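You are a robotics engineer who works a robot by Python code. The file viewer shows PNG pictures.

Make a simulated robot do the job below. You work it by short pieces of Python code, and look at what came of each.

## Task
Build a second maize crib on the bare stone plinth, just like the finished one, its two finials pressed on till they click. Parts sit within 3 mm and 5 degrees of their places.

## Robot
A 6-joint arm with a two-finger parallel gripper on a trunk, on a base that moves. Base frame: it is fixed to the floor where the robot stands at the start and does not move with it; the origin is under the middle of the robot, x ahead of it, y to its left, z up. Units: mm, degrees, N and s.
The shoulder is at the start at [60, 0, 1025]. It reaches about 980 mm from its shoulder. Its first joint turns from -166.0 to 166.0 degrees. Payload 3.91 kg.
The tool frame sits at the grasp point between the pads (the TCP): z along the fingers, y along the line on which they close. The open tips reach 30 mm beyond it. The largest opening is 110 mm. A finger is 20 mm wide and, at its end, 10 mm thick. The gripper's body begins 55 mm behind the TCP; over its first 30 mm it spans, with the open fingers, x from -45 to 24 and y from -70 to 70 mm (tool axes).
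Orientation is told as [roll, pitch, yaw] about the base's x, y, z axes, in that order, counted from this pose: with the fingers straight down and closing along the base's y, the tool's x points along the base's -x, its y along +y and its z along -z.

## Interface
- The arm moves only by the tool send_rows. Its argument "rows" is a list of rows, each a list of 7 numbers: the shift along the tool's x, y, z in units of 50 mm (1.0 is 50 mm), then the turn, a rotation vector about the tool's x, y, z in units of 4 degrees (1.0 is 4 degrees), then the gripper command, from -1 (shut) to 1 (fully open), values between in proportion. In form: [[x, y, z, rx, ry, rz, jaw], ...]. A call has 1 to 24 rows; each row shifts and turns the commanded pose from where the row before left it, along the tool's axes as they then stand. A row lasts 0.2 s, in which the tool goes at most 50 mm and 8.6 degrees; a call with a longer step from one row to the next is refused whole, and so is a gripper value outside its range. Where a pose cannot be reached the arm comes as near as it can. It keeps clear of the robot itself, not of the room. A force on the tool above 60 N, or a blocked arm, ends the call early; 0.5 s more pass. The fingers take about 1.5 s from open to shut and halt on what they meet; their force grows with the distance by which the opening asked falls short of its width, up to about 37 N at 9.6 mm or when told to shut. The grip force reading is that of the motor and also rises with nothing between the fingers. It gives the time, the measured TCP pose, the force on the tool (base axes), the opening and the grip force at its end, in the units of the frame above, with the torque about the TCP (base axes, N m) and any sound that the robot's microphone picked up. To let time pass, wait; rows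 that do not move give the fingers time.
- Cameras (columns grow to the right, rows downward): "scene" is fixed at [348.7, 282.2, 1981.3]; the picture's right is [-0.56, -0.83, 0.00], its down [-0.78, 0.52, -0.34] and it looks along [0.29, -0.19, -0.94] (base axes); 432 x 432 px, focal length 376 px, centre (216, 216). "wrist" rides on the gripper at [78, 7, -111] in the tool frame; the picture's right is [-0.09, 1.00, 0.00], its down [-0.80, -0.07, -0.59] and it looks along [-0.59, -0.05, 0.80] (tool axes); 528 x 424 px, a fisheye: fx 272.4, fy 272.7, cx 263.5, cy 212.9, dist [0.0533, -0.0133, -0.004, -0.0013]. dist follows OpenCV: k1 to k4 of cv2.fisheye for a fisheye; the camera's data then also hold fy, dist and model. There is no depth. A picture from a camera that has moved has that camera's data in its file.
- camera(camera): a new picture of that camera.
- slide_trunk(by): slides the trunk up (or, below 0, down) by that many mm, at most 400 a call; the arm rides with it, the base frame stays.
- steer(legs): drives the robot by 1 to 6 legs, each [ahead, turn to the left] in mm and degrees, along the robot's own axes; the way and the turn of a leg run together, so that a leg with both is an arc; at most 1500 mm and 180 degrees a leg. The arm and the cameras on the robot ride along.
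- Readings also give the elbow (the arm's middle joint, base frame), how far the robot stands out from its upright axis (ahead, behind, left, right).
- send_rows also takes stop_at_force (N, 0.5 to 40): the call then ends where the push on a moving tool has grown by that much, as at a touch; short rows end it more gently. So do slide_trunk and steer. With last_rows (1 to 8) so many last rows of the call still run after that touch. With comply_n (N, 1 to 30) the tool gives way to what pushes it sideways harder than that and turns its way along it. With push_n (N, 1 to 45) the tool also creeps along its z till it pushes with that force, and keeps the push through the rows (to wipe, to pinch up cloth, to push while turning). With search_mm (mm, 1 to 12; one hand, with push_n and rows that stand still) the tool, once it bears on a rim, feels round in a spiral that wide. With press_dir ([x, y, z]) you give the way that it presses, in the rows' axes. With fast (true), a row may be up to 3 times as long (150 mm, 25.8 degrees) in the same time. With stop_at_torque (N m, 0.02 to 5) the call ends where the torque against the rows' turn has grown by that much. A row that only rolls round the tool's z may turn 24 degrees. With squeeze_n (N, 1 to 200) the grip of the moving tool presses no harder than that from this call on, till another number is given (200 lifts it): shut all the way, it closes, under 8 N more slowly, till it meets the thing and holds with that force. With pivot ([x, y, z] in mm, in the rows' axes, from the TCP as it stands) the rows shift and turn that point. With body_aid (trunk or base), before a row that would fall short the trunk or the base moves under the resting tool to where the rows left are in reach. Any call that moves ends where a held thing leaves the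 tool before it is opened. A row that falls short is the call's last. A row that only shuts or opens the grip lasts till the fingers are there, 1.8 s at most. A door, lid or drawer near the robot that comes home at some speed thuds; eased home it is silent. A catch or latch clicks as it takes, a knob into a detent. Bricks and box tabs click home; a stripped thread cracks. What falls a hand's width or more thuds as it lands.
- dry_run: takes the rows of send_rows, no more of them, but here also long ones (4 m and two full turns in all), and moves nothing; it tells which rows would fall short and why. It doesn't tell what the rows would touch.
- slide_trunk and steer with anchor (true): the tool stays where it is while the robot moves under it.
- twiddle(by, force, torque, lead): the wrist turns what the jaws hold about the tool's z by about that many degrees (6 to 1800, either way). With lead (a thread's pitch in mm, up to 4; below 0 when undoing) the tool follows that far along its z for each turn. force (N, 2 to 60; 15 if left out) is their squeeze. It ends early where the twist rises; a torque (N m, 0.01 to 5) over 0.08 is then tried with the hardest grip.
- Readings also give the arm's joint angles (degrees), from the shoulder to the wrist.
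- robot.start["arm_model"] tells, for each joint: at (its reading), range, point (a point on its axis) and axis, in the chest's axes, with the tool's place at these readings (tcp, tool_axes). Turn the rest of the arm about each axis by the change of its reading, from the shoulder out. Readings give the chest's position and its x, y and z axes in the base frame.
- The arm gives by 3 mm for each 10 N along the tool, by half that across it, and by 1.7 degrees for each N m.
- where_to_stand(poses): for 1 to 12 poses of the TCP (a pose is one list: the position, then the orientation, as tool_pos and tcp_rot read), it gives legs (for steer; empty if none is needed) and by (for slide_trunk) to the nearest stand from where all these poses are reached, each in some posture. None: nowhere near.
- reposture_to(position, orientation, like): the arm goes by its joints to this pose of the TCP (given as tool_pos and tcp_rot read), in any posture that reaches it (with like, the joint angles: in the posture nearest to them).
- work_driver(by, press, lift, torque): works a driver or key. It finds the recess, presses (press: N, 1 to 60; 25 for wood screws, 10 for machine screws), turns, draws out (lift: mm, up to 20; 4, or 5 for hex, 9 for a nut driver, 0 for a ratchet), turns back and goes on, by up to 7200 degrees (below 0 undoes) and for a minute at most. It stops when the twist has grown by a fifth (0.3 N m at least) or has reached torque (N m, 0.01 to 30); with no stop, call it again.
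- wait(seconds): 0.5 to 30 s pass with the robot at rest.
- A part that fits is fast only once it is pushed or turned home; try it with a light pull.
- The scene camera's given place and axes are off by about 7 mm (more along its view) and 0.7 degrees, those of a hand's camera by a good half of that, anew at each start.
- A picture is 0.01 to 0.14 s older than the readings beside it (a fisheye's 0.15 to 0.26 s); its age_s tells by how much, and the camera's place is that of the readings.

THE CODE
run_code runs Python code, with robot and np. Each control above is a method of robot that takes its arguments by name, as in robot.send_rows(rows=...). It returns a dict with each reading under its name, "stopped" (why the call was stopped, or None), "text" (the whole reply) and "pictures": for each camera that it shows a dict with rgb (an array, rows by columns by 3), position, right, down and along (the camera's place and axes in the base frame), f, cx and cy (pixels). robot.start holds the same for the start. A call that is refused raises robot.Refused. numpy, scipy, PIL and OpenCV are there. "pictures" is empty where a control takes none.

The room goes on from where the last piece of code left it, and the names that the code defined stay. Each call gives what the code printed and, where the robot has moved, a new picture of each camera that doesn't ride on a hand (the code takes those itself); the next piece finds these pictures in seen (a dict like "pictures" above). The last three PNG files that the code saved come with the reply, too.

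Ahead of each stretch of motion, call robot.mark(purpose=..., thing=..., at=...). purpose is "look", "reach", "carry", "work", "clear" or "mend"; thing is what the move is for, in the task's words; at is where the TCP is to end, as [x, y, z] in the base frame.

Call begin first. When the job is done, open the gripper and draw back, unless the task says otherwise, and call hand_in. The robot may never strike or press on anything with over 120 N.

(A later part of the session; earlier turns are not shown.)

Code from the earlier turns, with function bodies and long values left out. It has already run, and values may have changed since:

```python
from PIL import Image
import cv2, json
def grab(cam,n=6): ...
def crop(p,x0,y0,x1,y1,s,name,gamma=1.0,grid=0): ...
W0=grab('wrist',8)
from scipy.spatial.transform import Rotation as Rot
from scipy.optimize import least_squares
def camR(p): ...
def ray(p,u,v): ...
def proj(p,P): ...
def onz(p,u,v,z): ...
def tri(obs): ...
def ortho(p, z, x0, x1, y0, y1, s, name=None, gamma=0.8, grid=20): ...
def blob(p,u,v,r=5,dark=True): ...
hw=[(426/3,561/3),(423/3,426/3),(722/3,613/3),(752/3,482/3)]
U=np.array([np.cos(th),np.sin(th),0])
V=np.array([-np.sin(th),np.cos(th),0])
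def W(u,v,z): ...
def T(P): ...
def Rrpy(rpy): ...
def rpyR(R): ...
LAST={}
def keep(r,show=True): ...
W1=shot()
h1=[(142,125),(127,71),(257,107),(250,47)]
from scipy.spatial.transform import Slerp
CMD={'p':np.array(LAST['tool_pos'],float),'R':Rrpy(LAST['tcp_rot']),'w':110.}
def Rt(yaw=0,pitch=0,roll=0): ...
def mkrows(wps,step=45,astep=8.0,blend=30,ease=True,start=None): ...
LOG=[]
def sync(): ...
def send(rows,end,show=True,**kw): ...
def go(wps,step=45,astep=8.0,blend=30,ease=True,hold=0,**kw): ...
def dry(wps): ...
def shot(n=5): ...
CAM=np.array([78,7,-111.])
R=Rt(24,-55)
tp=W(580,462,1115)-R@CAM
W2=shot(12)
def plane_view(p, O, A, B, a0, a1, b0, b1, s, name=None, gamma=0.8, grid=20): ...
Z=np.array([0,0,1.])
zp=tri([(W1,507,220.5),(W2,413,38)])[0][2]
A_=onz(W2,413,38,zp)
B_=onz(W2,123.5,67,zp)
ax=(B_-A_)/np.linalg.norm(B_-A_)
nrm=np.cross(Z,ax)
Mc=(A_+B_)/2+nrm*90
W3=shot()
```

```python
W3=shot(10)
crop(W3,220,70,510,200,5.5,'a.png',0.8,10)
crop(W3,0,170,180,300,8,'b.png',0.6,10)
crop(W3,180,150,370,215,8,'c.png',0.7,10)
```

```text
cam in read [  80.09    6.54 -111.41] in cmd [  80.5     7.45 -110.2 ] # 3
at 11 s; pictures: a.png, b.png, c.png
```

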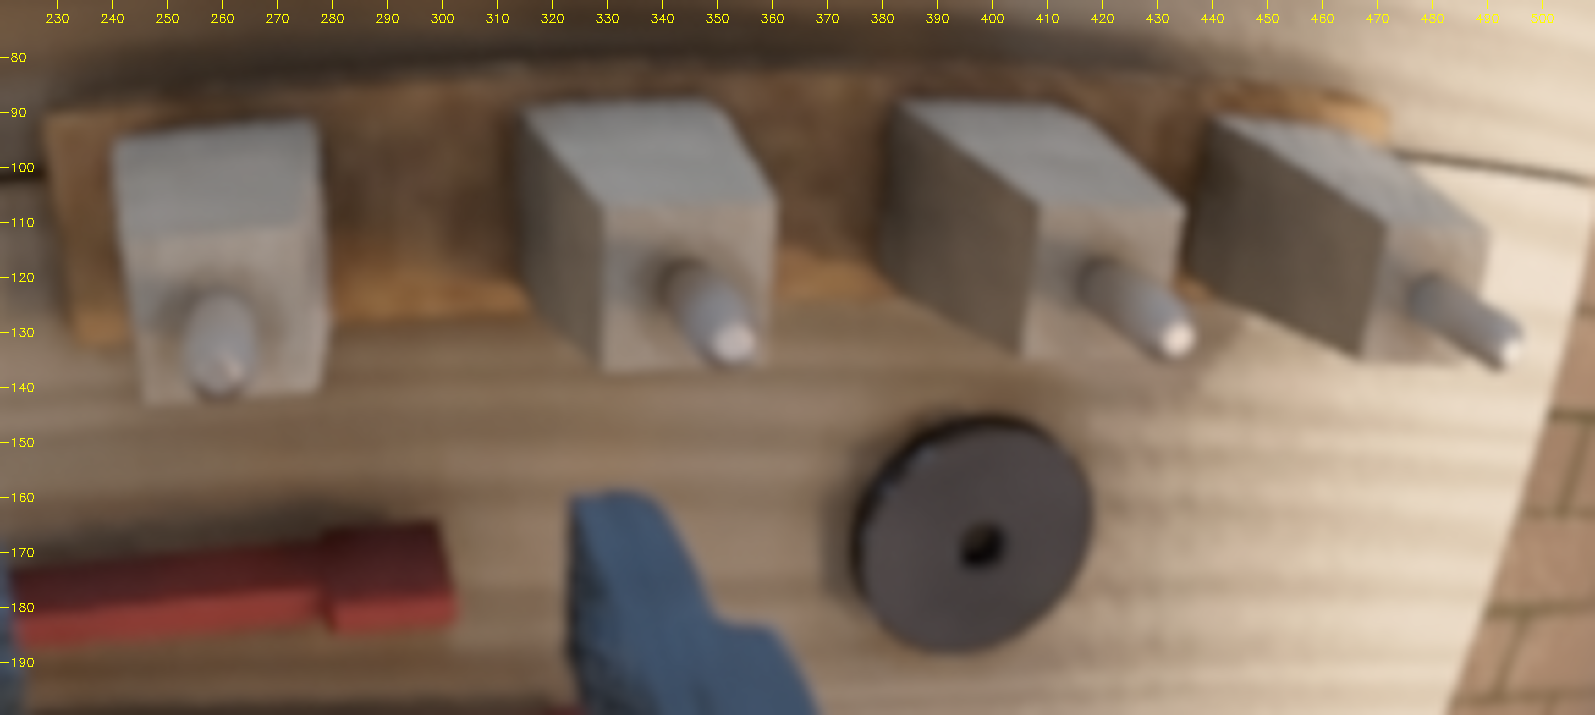

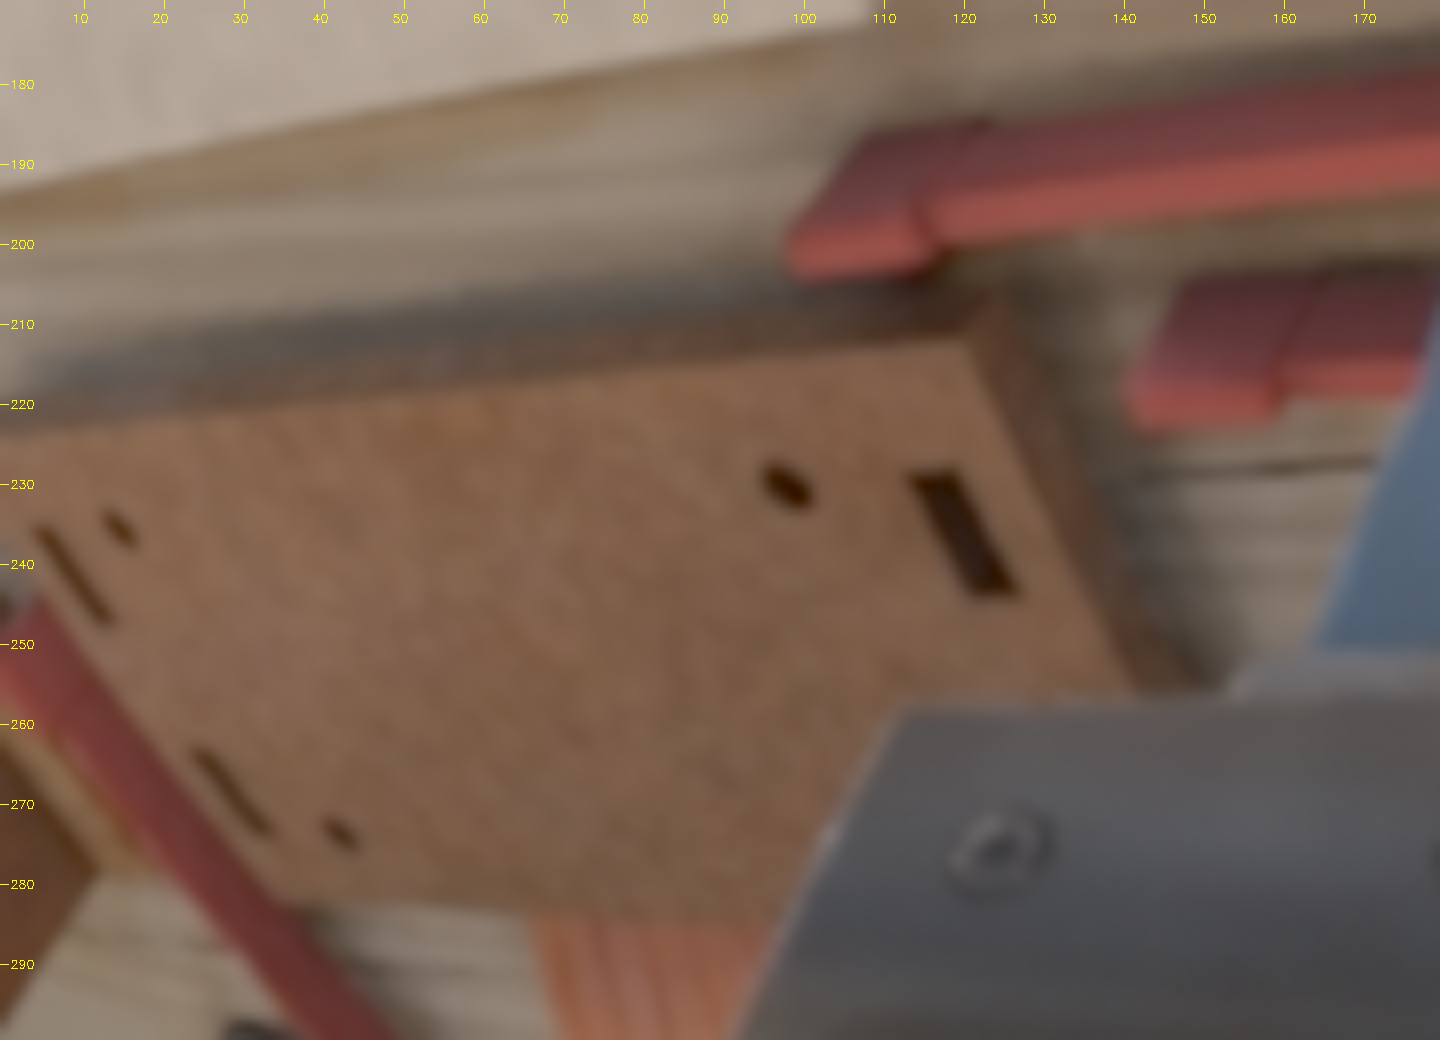

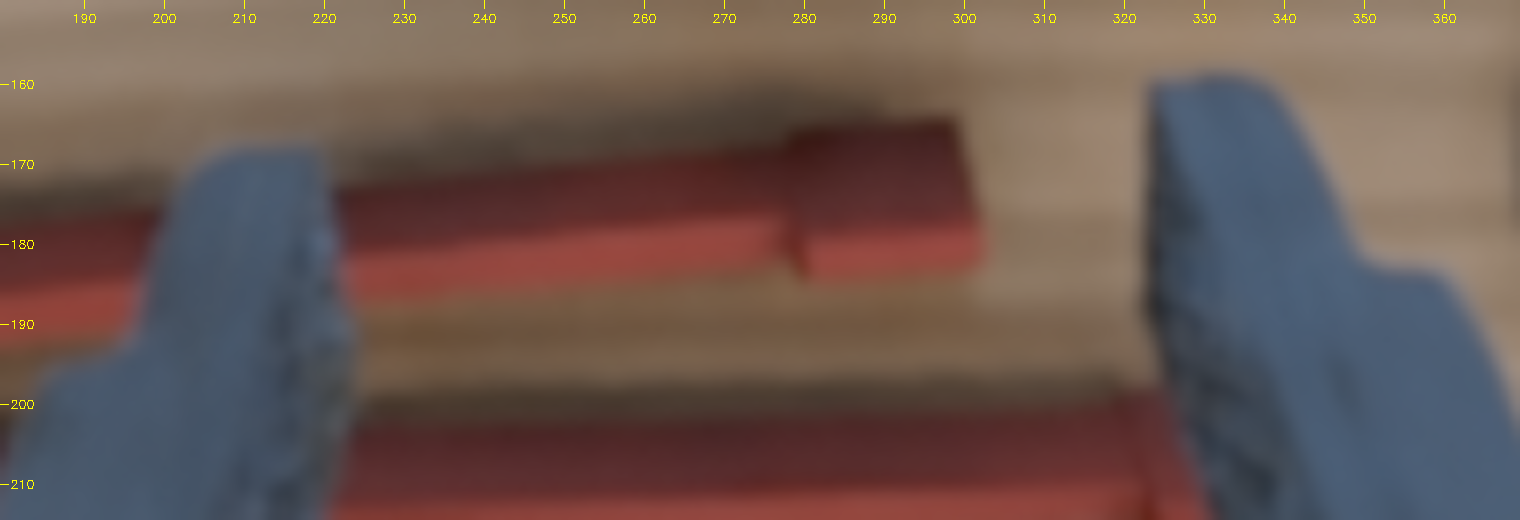

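```python
Mn=np.mean([p['tR'].T@camR(p) for p in (W0,W1,W2,W3)],0); u_,s_,vt=np.linalg.svd(Mn); Mn=u_@vt
for p in (W0,W1,W2,W3): print(np.degrees(Rot.from_matrix((p['tR'].T@camR(p))@Mn.T).as_rotvec()))
def campose(tp,tR,c,M,base=W3):
    q={k:base[k] for k in ('f','fy','cx','cy','dist')}; Rr=tR@M
    q.update(position=tp+tR@c,right=Rr[:,0],down=Rr[:,1],along=Rr[:,2]); return q
FING=[((10,-29.85,30),(219.7,167.3)),((-10,-29.85,30),(224.3,193.5)),((10,29.85,30),(323,159.6)),((-10,29.85,30),(322.6,187.5)),
((10,-55.1,30),(178.7,172.3)),((-10,-55.1,30),(185.5,197.5)),((10,55.1,30),(364.3,157.5)),((-10,55.1,30),(361.5,184.5))]
q=campose(np.zeros(3),np.eye(3),np.array([78.9,6.4,-112.9]),Mn)
for P,uv in FING: print(P,proj(q,P)-uv)
OBS={}
def ob(name,p,u,v,r=None,dark=True):
    if r: u,v=blob(p,u,v,r,dark)
    OBS.setdefault(name,[]).append((p,u,v))
for n,b,c in zip(['sFR','sNR','sFL','sNL'],hw,h1): ob(n,W0,*b,9); ob(n,W1,*c,12)
ob('sFL',W3,64.5,147,14); ob('sNL',W3,38,71.5,15)
ob('d3',W0,57,167,4);ob('d3',W1,57,142,4);ob('d4',W0,66.5,124,4);ob('d4',W1,55,90,4)
ob('fNL',W0,229,250.5,4);ob('fNL',W1,262,176.5,5);ob('fNL',W3,98,230.5,6)
ob('dL',W1,458,140,4);ob('dL',W3,398,168.5,7)
ob('pin2',W1,454.7,112.3);ob('pin2',W3,353,131.7)
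ob('pin1',W1,416.7,111);ob('pin1',W3,259.7,136.7)
ob('pin3',W1,486.3,114);ob('pin3',W3,433.7,131)
ob('pin4',W1,512.5,115.5);ob('pin4',W3,494.3,133.3)
ob('plFL',W0,261.5,225);ob('plFL',W1,289.8,129);ob('plFL',W3,108.5,172)
ob('flNL',W1,288.5,161);ob('flNL',W3,120.3,212.2)
ob('slotNL',W1,280.5,181,8);ob('slotNL',W3,119.5,236.5,10)
ob('slotNR',W1,145.5,196.5);del OBS['slotNR']
for k,o in OBS.items():
    P,e=tri(o); print(k,T(P),e)
```

```text
[-0.03 -0.03 -0.2 ]
[-0.07  0.09  0.05]
[ 0.02 -0.01  0.14]
[ 0.08 -0.05  0.01]
(10, -29.85, 30) [-7.22 -0.48]
(-10, -29.85, 30) [-5.89  1.7 ]
(10, 29.85, 30) [-8.73 -0.87]
(-10, 29.85, 30) [-8.67  0.59]
(10, -55.1, 30) [-6.21 -1.21]
(-10, -55.1, 30) [-4.97  0.93]
(10, 55.1, 30) [-8.14 -0.93]
(-10, 55.1, 30) [-8.16  1.08]
sFR [569.86  67.41 801.83] [[-0.1, 0.0], [0.1, -0.1]]
sNR [474.21  66.15 800.9 ] [[-0.1, 0.0], [0.1, -0.0]]
sFL [567.35 267.28 800.3 ] [[-0.0, -0.5], [0.2, -0.9], [0.0, 2.0]]
sNL [471.38 266.62 800.87] [[-0.0, -0.2], [0.2, -0.9], [-0.0, 1.5]]
d3 [ 568.33 -147.34  787.91] [[-0.1, 0.0], [0.1, -0.0]]
d4 [ 465.23 -106.04  787.97] [[-0.0, 0.0], [0.0, -0.0]]
fNL [692.2  263.38 805.08] [[-0.2, -0.6], [0.3, -0.8], [0.1, 1.9]]
dL [647.1  667.29 778.01] [[-0.5, -1.2], [0.8, 1.9]]
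pin2 [562.27 573.35 869.94] [[-0.2, -1.2], [0.5, 2.4]]
pin1 [562.72 503.23 869.23] [[-0.2, -1.3], [0.5, 2.6]]
pin3 [562.84 646.65 865.61] [[-0.3, -0.9], [0.5, 1.7]]
pin4 [564.21 726.99 856.29] [[-0.1, -0.2], [0.2, 0.3]]
plFL [608.75 318.14 800.92] [[-0.2, -0.5], [0.4, -0.8], [0.0, 2.0]]
flNL [667.04 311.56 800.8 ] [[-0.3, -1.2], [0.5, 1.6]]
slotNL [706.65 294.22 800.93] [[-0.4, -1.3], [0.6, 1.7]]
at 11 s; pictures: none, as the robot has not moved
```

```python
CN=np.array([78.5,6.7,-112.0])
def toolpose(p):
    # mean of the tool reading and of the camera's reading
    R2=camR(p)@Mn.T; Rm=Rot.from_matrix([p['tR'],R2]).mean().as_matrix()
    return 0.5*(p['tp']+p['position']-Rm@CN),Rm
MOUNT={'c':CN.copy(),'M':Mn.copy()}
def cal(p):
    tp,tR=p.get('pose',None) or toolpose(p)
    q=campose(tp,tR,MOUNT['c'],MOUNT['M']); q['rgb']=p['rgb']; q['tp']=tp;q['tR']=tR; return q
LM={}
def bundle(verbose=True,sp=0.8,sr=0.1,spx=0.4):
    views=[]
    for o in OBS.values():
        for p,_,_ in o:
            if not any(p is v for v in views): views.append(p)
    names=[k for k in OBS if len(OBS[k])>1]
    base=[toolpose(v) for v in views]
    X0=[tri([(cal(p),u,v) for p,u,v in OBS[k]])[0] for k in names]
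    nv=len(views); idx={k:[next(i for i,v in enumerate(views) if v is p) for p,_,_ in OBS[k]] for k in names}
    def unpack(x):
        c=CN+x[:3];M=Mn@Rot.from_rotvec(np.radians(x[3:6])).as_matrix()
        ps=[(base[i][0]+x[9+6*i:12+6*i],Rot.from_rotvec(np.radians(x[12+6*i:15+6*i])).as_matrix()@base[i][1]) for i in range(nv)]
        return c,M,ps,x[9+6*nv:].reshape(-1,3)
    def res(x):
        c,M,ps,X=unpack(x); r=[x[:3]/3,x[3:6]/0.4,x[6:9]/[1.5,0.7,0.7]]
        cams=[campose(a,b,c,M) for a,b in ps]
        for i in range(nv): r+= [x[9+6*i:12+6*i]/sp,x[12+6*i:15+6*i]/sr]
        for j,k in enumerate(names):
            for i,(p,u,v) in zip(idx[k],OBS[k]): r.append((proj(cams[i],X[j])-[u,v])/spx)
        q=campose(np.zeros(3),np.eye(3),c,M)
        for P,uv in FING:
            P=np.array([np.sign(P[0])*(10+x[6]),P[1]+np.sign(P[1])*x[7],P[2]+x[8]]); r.append((proj(q,P)-uv)/0.7)
        return np.concatenate(r)
    s=least_squares(res,np.r_[np.zeros(9+6*nv),np.ravel(X0)],loss='soft_l1',f_scale=2)
    c,M,ps,X=unpack(s.x); MOUNT.update(c=c,M=M)
    for v,pp in zip(views,ps): v['pose']=pp
    cov=np.linalg.inv(s.jac.T@s.jac); sd=np.sqrt(np.diag(cov))
    for k,P in zip(names,X): LM[k]=P
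    print('cost',s.cost,len(s.fun)-len(s.x),'mount',c,s.x[3:6],'fing',s.x[6:9],'sd',sd[:6])
    if verbose:
        print(s.x[9:9+6*nv].reshape(-1,6))
        for j,k in enumerate(names): print(k,T(X[j]),sd[9+6*nv+3*j:12+6*nv+3*j],[np.round(proj(cal(p),X[j])-[u,v],1).tolist() for p,u,v in OBS[k]])
bundle()
```

```text
cost 12.171794051099653 39 mount [  77.39    2.1  -112.12] [ 0.4  -0.11 -0.13] fing [-0.81  0.29  0.01] sd [0.96 0.72 1.41 0.25 0.23 0.16]
[[ 0.07 -0.05  0.09 -0.01  0.   -0.  ]
 [-0.6   0.12 -0.22  0.08  0.08 -0.02]
 [ 0.52 -0.07  0.13 -0.07 -0.06  0.05]]
sFR [567.56  61.99 801.36] [2.02 2.27 3.64] [[-0.1, 0.0], [0.0, -0.0]]
sNR [471.86  61.16 802.03] [1.8  2.   3.43] [[-0.0, 0.0], [0.0, -0.0]]
sFL [566.63 261.32 798.47] [1.49 1.37 2.24] [[0.1, -0.0], [-0.1, 0.0], [-0.0, -0.0]]
sNL [470.4  260.55 800.14] [1.49 1.21 2.11] [[0.0, 0.1], [-0.1, 0.2], [-0.0, -0.2]]
d3 [ 565.97 -152.31  788.24] [2.4  4.26 4.68] [[-0.0, 0.0], [0.0, -0.0]]
d4 [ 462.92 -110.48  789.64] [2.11 3.45 4.37] [[-0.0, 0.0], [0.0, -0.0]]
fNL [692.   257.56 802.11] [1.66 1.67 2.58] [[-0.0, -0.1], [0.1, 0.0], [-0.0, 0.0]]
dL [643.45 659.47 780.08] [4.26 2.59 6.48] [[-0.3, -0.6], [0.1, 0.3]]
pin2 [561.5  568.26 869.38] [1.96 1.22 3.85] [[-0.0, -0.1], [0.0, 0.1]]
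pin1 [562.09 498.29 868.41] [1.38 0.93 2.71] [[-0.0, -0.3], [0.0, 0.1]]
pin3 [561.5  639.95 866.9 ] [3.65 3.56 6.53] [[0.0, 0.2], [-0.0, -0.1]]
pin4 [559.31 706.84 869.72] [ 9.96 13.41 15.34] [[0.5, 0.8], [-0.2, -0.3]]
plFL [608.31 312.29 798.31] [1.46 1.42 2.33] [[0.0, -0.0], [0.0, 0.1], [-0.0, -0.1]]
flNL [665.97 306.73 800.08] [1.59 1.64 2.55] [[-0.1, -0.2], [0.0, 0.1]]
slotNL [705.38 289.51 800.03] [1.74 1.8  2.7 ] [[-0.1, -0.4], [0.1, 0.3]]
at 11 s; pictures: none, as the robot has not moved
```

```python
C0,C1,C2,C3=[cal(p) for p in (W0,W1,W2,W3)]
def uvz(c,u,v,z): return T(onz(c,u,v,z))
def below(c,P,u,v):
    d=ray(c,u,v); o=c['position']; t=((P-o)[:2]@d[:2])/(d[:2]@d[:2]); Q=o+t*d; return T(Q), np.linalg.norm((Q-P)[:2])
print('floor bottom',below(C3,LM['flNL'],124.5,207))
print('slat B end top',T(tri([(C1,413.5,141.5),(C3,302.3,180.5)])[0]),'bottom',T(tri([(C1,406,134),(C3,299,164)])[0]))
print('slat B end top',T(tri([(C1,275.5,151.5),(C3,98.5,202)])[0]),'bottom',T(tri([(C1,274.5,142.5),(C3,108,186)])[0]))
for a,b in [((402,99.5),(243,112.5)),((417.5,98.5),(276,109.5)),((401.5,114.5),(245.5,143)),((388,88.5),(240,94.5)),((407,88),(277,91.3)),((379,84),(227.5,90))]:
    P,e=tri([(C1,*a),(C3,*b)]); print(T(P),e)
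def tview(c,z,u0,u1,v0,v1,s,name=None,gamma=0.8,grid=20):
    # right = -v, up = u ; labels along the top are -v
    return plane_view(c,np.array([0,0,z]),-V,U,-v1,-v0,u0,u1,s,name,gamma,grid)
tview(C3,846,520,610,460,750,5,'a.png',0.8,10)
a=tview(C3,780,480,800,200,800,2.5,None,0.8,20);b=tview(C1,780,480,800,200,800,2.5,None,0.8,20)
Image.fromarray(np.vstack([a,b])).save('b.png')
tview(C1,801,650,830,0,330,4.5,'c.png',0.7,10)
```

```text
floor bottom (array([666.43, 307.12, 787.52]), np.float64(0.6011566279511195))
slat B end top [636.78 536.12 807.43] bottom [634.29 536.33 773.97]
slat B end top [643.6  285.33 806.24] bottom [639.4  284.94 774.39]
[550.83 485.31 841.54] [[-0.0, -0.8], [0.2, 1.5]]
[549.2  512.1  842.74] [[-0.0, -0.1], [0.0, 0.3]]
[574.78 484.84 846.22] [[-0.0, -0.1], [0.0, 0.1]]
[543.48 479.91 797.88] [[-0.0, -0.3], [0.1, 0.6]]
[542.32 515.   798.77] [[0.0, 0.2], [-0.0, -0.4]]
[538.67 467.22 788.37] [[0.0, 0.2], [-0.0, -0.3]]
at 11 s; pictures: a.png, b.png, c.png
```

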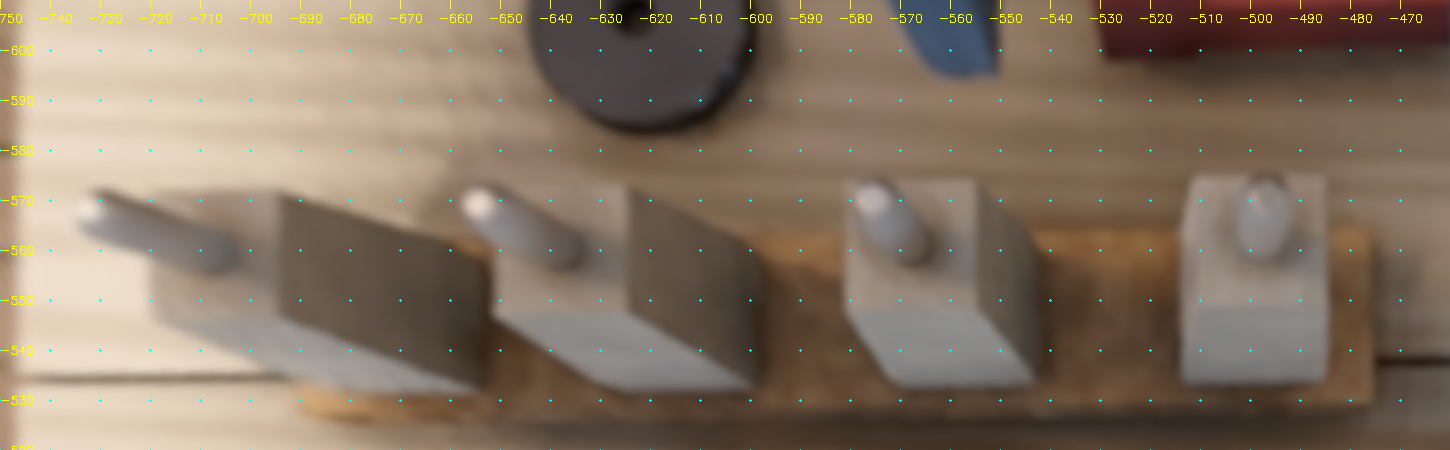

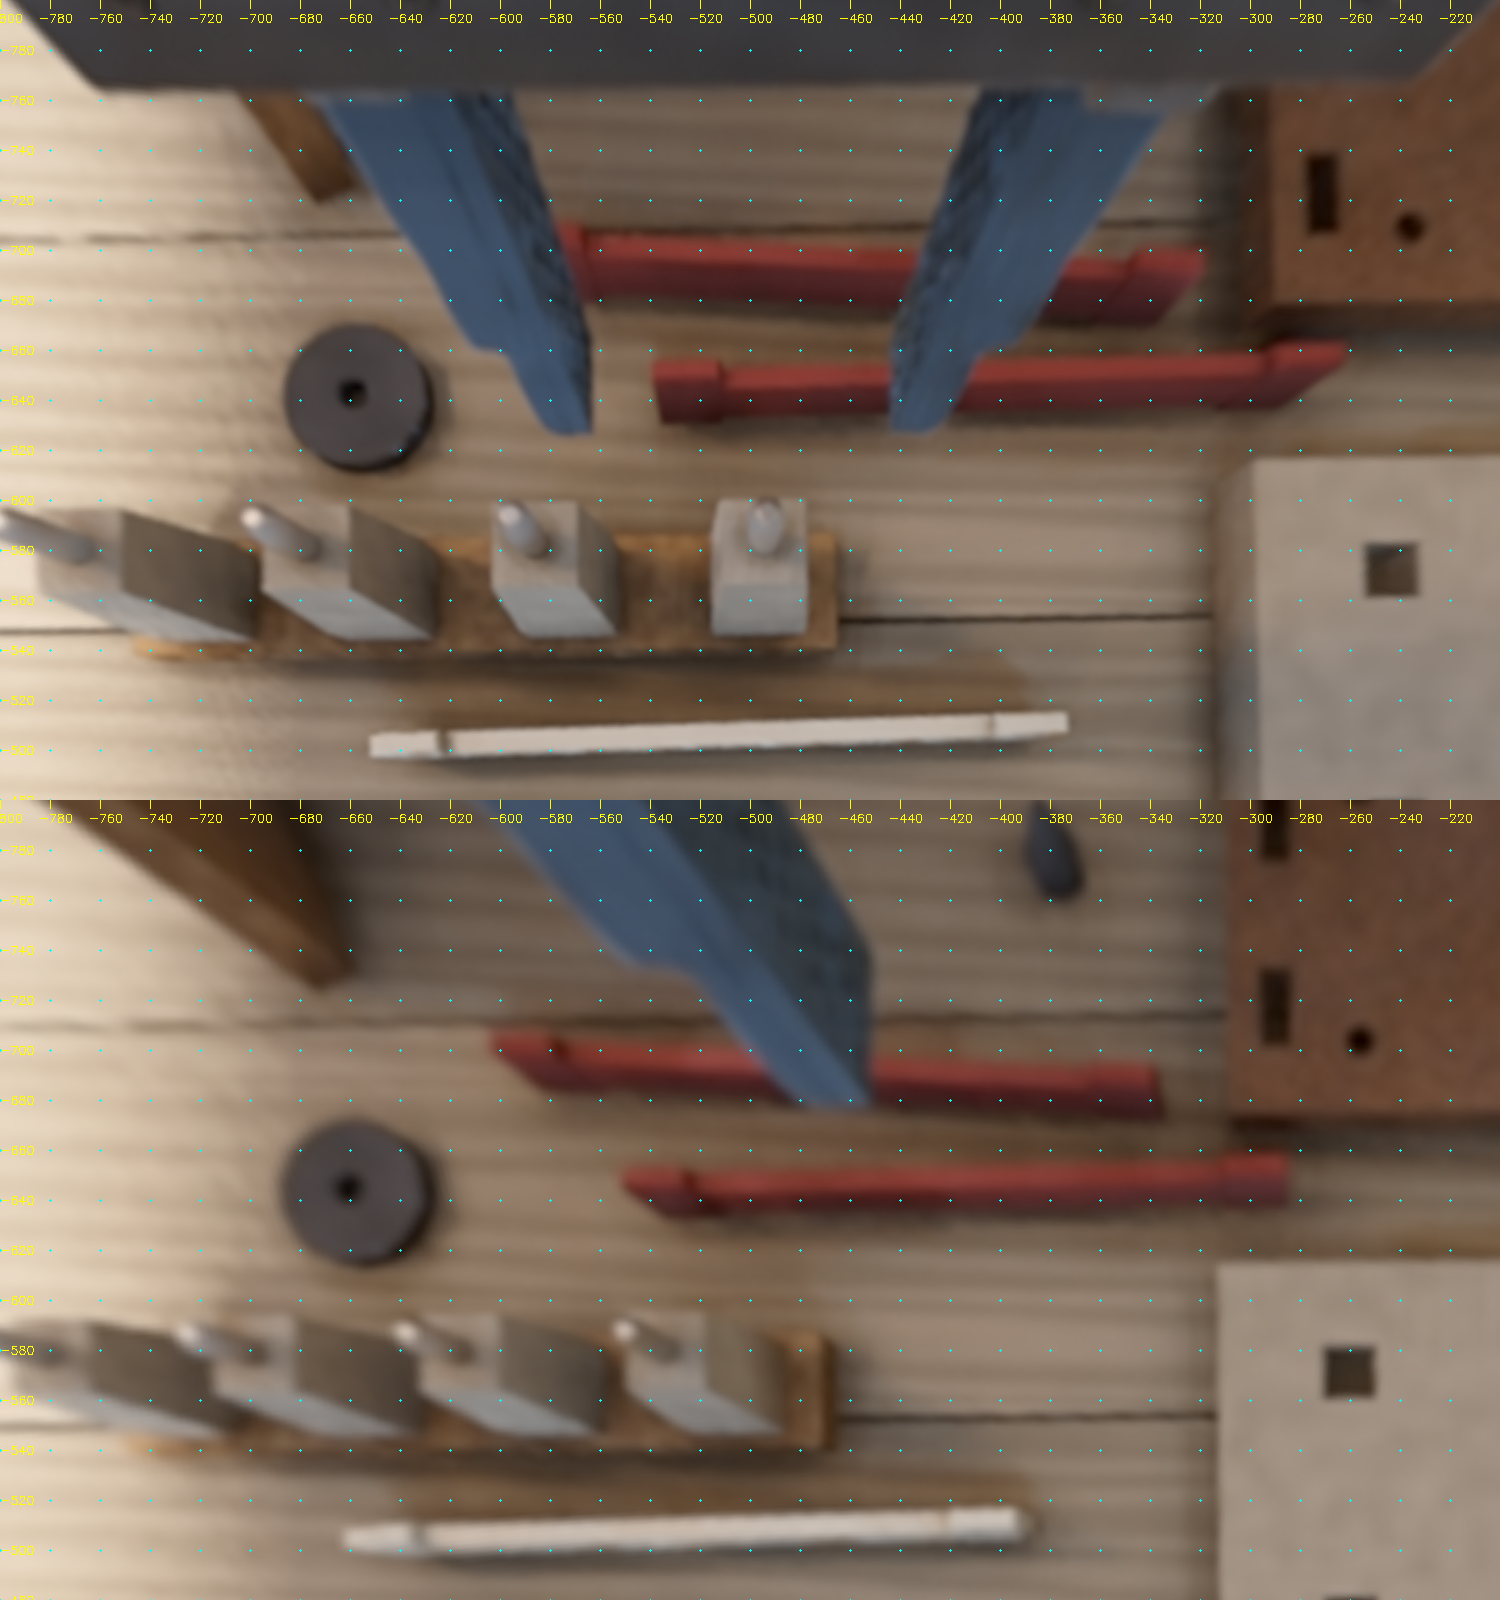

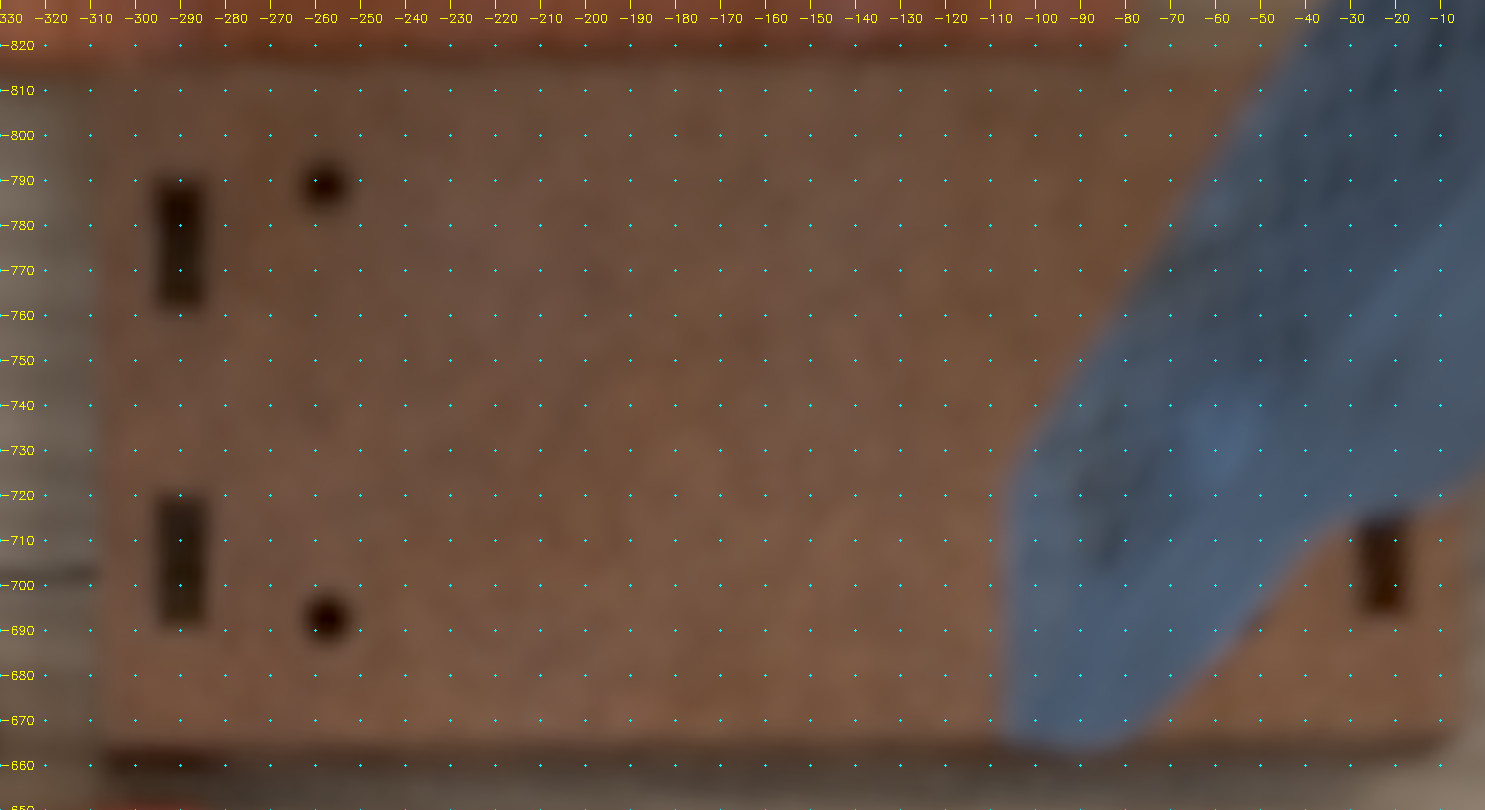

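```python
YB=0.45
def est(p):
    tp,tR=toolpose(p); e=T(tp-p['cp']); er=T(np.degrees(Rot.from_matrix(tR@p['cR'].T).as_rotvec())); print('   est-cmd',e,er); return e
for p in LOG: est(p)
CMD['p']=CMD['p']+W(-1.0,0.6,-1.5)
robot.mark(purpose='reach',thing='first stone post',at=list(W(562,498.3,829)))
go([(W(562,498.3,905),Rt(YB),56),(W(562,498.3,829),None,None)],step=35)
W4=shot(); est(W4)
crop(W4,150,100,400,280,6,'a.png',0.8,10)
```

```text
est-cmd [-1.37 -0.27 -2.14] [0.05 0.02 0.15]
   est-cmd [-1.37 -0.27 -2.14] [0.05 0.02 0.15]
   est-cmd [-1.15  0.86 -1.48] [-0.14 -0.02  0.2 ]
   est-cmd [-1.15  0.86 -1.48] [-0.14 -0.02  0.2 ]
t 12.2 uvz [561.66 499.09 830.  ] rot [-0.2, 0.0, -17.8] F [-0.4, -0.5, 0.1] M [0.0, -0.06, 0.0] w 55.8 gf 0.2 stop None
   read-cmd [-0.34  0.79  1.  ] [-0.2  -0.   -0.25] q [-44.2, 37.8, 0.0, 107.7, -0.2, 34.7, 43.6] trunk [-450.0, 160.0]
    ["joints allow a turn about the tool's z of: [130.0, -210.0]"]
   cam in read [  77.65    3.98 -112.21] in cmd [  77.97    5.5  -113.2 ] # 4
   est-cmd [ 0.1  -0.6   1.12] [-0.21 -0.01 -0.28]
at 12 s; pictures: scene, a.png
```

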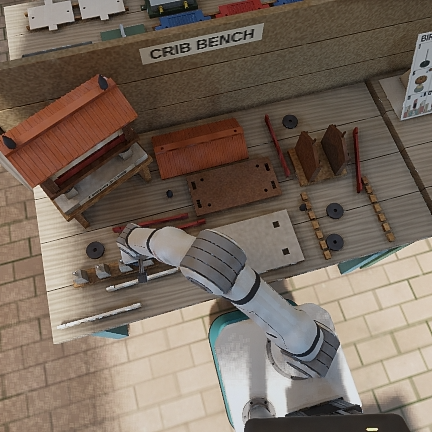

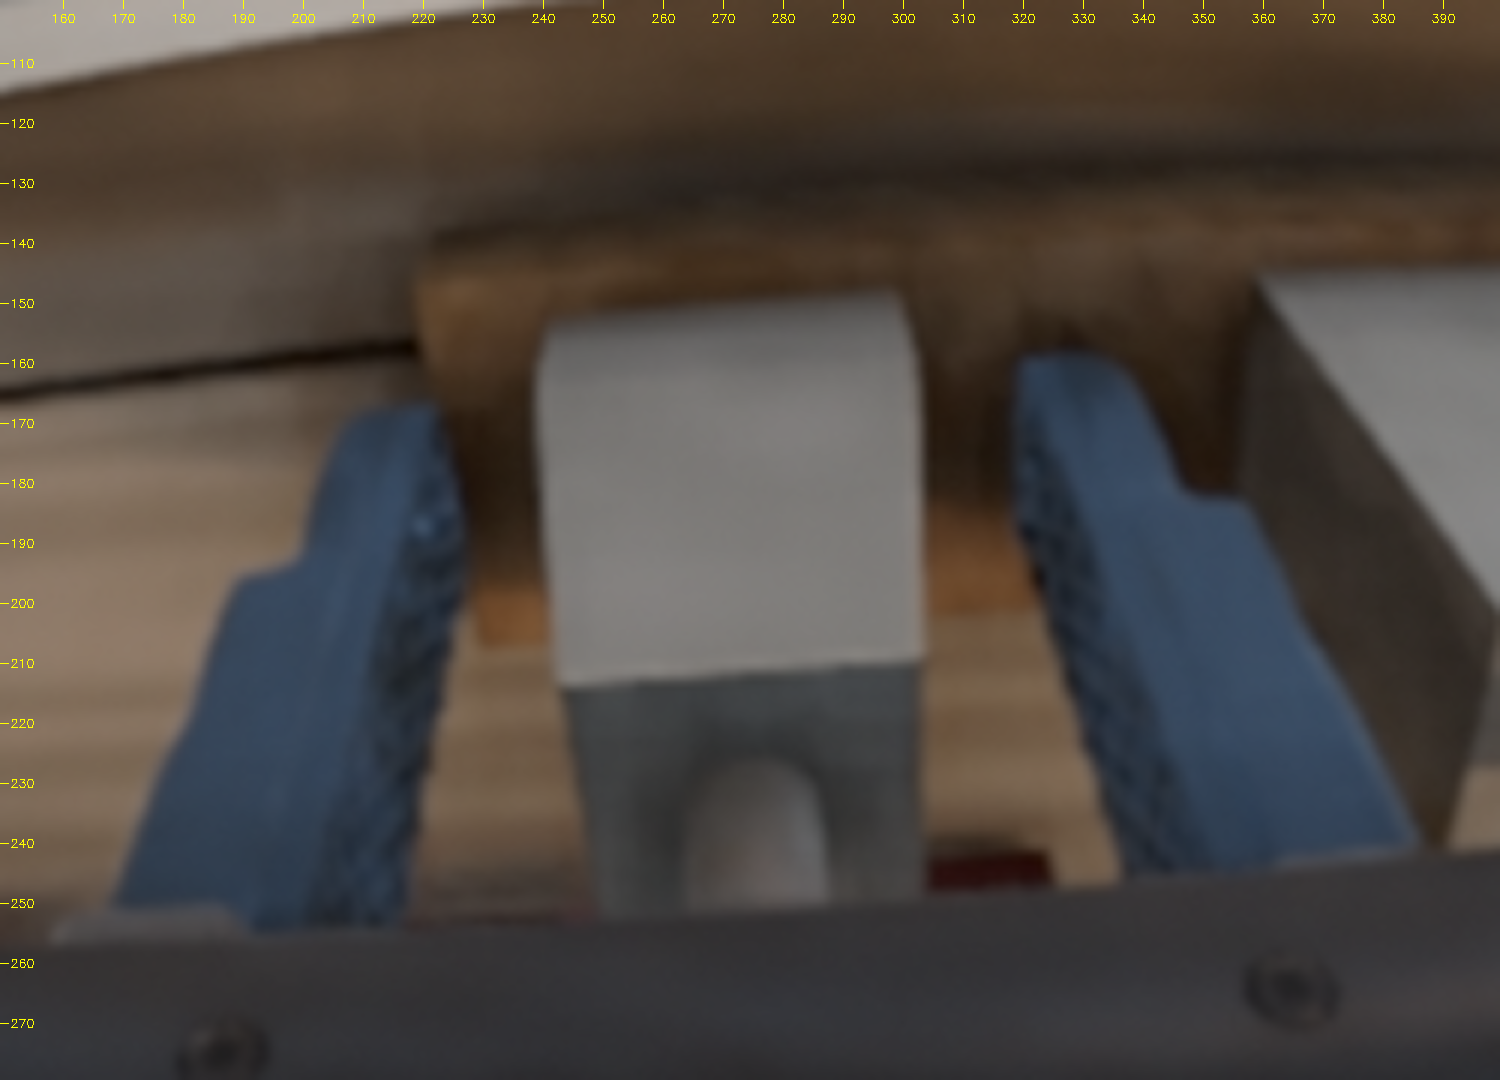

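```python
def grip(w=0,**kw):
    end=dict(CMD);end['w']=w
    return send([[0,0,0,0,0,0,float(w/55-1)]],end,**kw)
ob('p1tR',W3,243,112.5);ob('p1tR',W4,242.2,213.7);ob('p1tL',W3,275.5,110);ob('p1tL',W4,303.2,209.3)
ob('p1bR',W3,240,94.5);ob('p1bR',W4,241,152.7);ob('p1bL',W3,277,91.3);ob('p1bL',W4,299,148)
ob('p2bR',W3,315,89);ob('p2bR',W4,359,145)
bundle()
grip(0)
W4b=shot(); est(W4b)
robot.mark(purpose='carry',thing='first stone post',at=list(W(566.6,261.3,836)))
go([(W(562,498.3,875),None,None),(W(566.6,300,905),None,None),(W(566.6,261.3,885),None,None)],step=40)
W5=shot(); est(W5)
crop(W4b,150,100,400,280,4,'a.png',0.8,10)
crop(W5,0,0,528,300,3,'b.png',0.8,20)
```

```text
cost 22.1217635524744 44 mount [  78.26    2.43 -111.69] [ 0.05 -0.19 -0.13] fing [-0.78  0.3  -0.01] sd [0.9  0.65 1.41 0.21 0.21 0.16]
[[-0.06 -0.09 -0.08 -0.01  0.02 -0.01]
 [-0.38  0.21 -0.1   0.09  0.06 -0.01]
 [ 1.8  -0.88  0.13 -0.06 -0.12  0.04]
 [-0.87  0.73  0.05 -0.04  0.02  0.01]]
sFR [569.51  61.46 801.71] [1.88 2.26 3.53] [[-0.0, 0.0], [0.0, -0.0]]
sNR [473.73  60.63 801.61] [1.66 1.97 3.32] [[-0.0, 0.0], [0.0, -0.0]]
sFL [568.63 261.07 799.06] [1.34 1.3  2.13] [[0.1, -0.0], [-0.0, 0.1], [-0.0, -0.0]]
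sNL [472.44 260.37 799.99] [1.33 1.12 2.02] [[-0.0, 0.2], [-0.1, 0.2], [0.0, -0.2]]
d3 [ 567.94 -153.48  788.36] [2.28 4.25 4.5 ] [[-0.0, 0.0], [0.0, -0.0]]
d4 [ 464.7  -111.49  789.07] [2.01 3.43 4.2 ] [[-0.0, 0.0], [0.0, -0.0]]
fNL [693.85 257.2  803.62] [1.55 1.64 2.39] [[-0.0, -0.1], [0.1, 0.0], [-0.0, 0.0]]
dL [645.73 658.59 781.01] [4.34 2.44 6.42] [[-0.3, -0.6], [0.1, 0.3]]
pin2 [563.22 567.74 869.73] [2.03 1.12 3.86] [[-0.0, -0.1], [0.0, 0.1]]
pin1 [563.79 497.92 868.76] [1.41 0.75 2.73] [[-0.0, -0.3], [0.0, 0.1]]
pin3 [563.23 639.12 867.38] [3.75 3.54 6.5 ] [[0.0, 0.2], [-0.0, -0.1]]
pin4 [560.82 704.97 870.89] [10.02 13.23 15.13] [[0.5, 0.8], [-0.2, -0.3]]
plFL [610.29 312.01 799.23] [1.34 1.33 2.23] [[-0.0, -0.1], [0.1, 0.2], [-0.0, -0.1]]
flNL [667.91 306.34 801.3 ] [1.5  1.57 2.43] [[-0.1, -0.2], [0.0, 0.1]]
slotNL [707.27 289.1  801.55] [1.65 1.75 2.54] [[-0.1, -0.4], [0.1, 0.3]]
p1tR [548.75 485.66 851.66] [1.37 0.96 2.66] [[-0.4, -0.0], [0.2, -0.0]]
p1tL [549.26 510.93 850.58] [1.51 0.75 2.7 ] [[-0.3, 0.1], [0.1, -0.0]]
p1bR [545.91 480.71 795.35] [1.6  1.25 4.35] [[1.6, 0.0], [-0.5, -0.0]]
p1bL [545.63 514.76 795.33] [1.8  0.81 4.34] [[0.1, -0.1], [-0.1, 0.0]]
p2bR [545.61 551.   794.63] [1.79 0.97 3.78] [[-0.2, 0.2], [0.1, -0.1]]
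t 13.1 uvz [561.79 499.03 830.1 ] rot [-0.2, 0.1, -17.8] F [-0.2, -0.5, 0.3] M [-0.01, 0.04, 0.02] w 33.3 gf 37.3 stop None
   read-cmd [-0.21  0.73  1.1 ] [-0.2   0.1  -0.25] q [-44.2, 37.8, 0.0, 107.6, -0.1, 34.8, 43.6] trunk [-450.0, 160.0]
    ['mean force: [-0.02, -0.22, 0.36]', "joints allow a turn about the tool's z of: [130.0, -210.0]"]
   cam in read [  77.69    4.14 -112.28] in cmd [  77.68    5.59 -113.5 ] # 5
   est-cmd [ 0.23 -0.59  1.27] [-0.22  0.06 -0.28]
t 15.3 uvz [565.74 261.   886.2 ] rot [-0.2, 0.1, -17.8] F [-0.2, -0.3, -0.9] M [-0.01, 0.02, 0.0] w 33.5 gf 37.3 stop None
   read-cmd [-0.86 -0.3   1.2 ] [-0.2   0.1  -0.25] q [-18.1, 20.0, 0.0, 128.9, -0.2, 31.2, 17.6] trunk [-450.0, 160.0]
    ["joints allow a turn about the tool's z of: [150.0, -190.0]"]
   cam in read [  78.87    5.86 -111.88] in cmd [  79.51    6.29 -113.2 ] # 6
   est-cmd [-1.04 -0.69  1.15] [-0.18  0.09 -0.24]
at 15 s; pictures: scene, a.png, b.png
```

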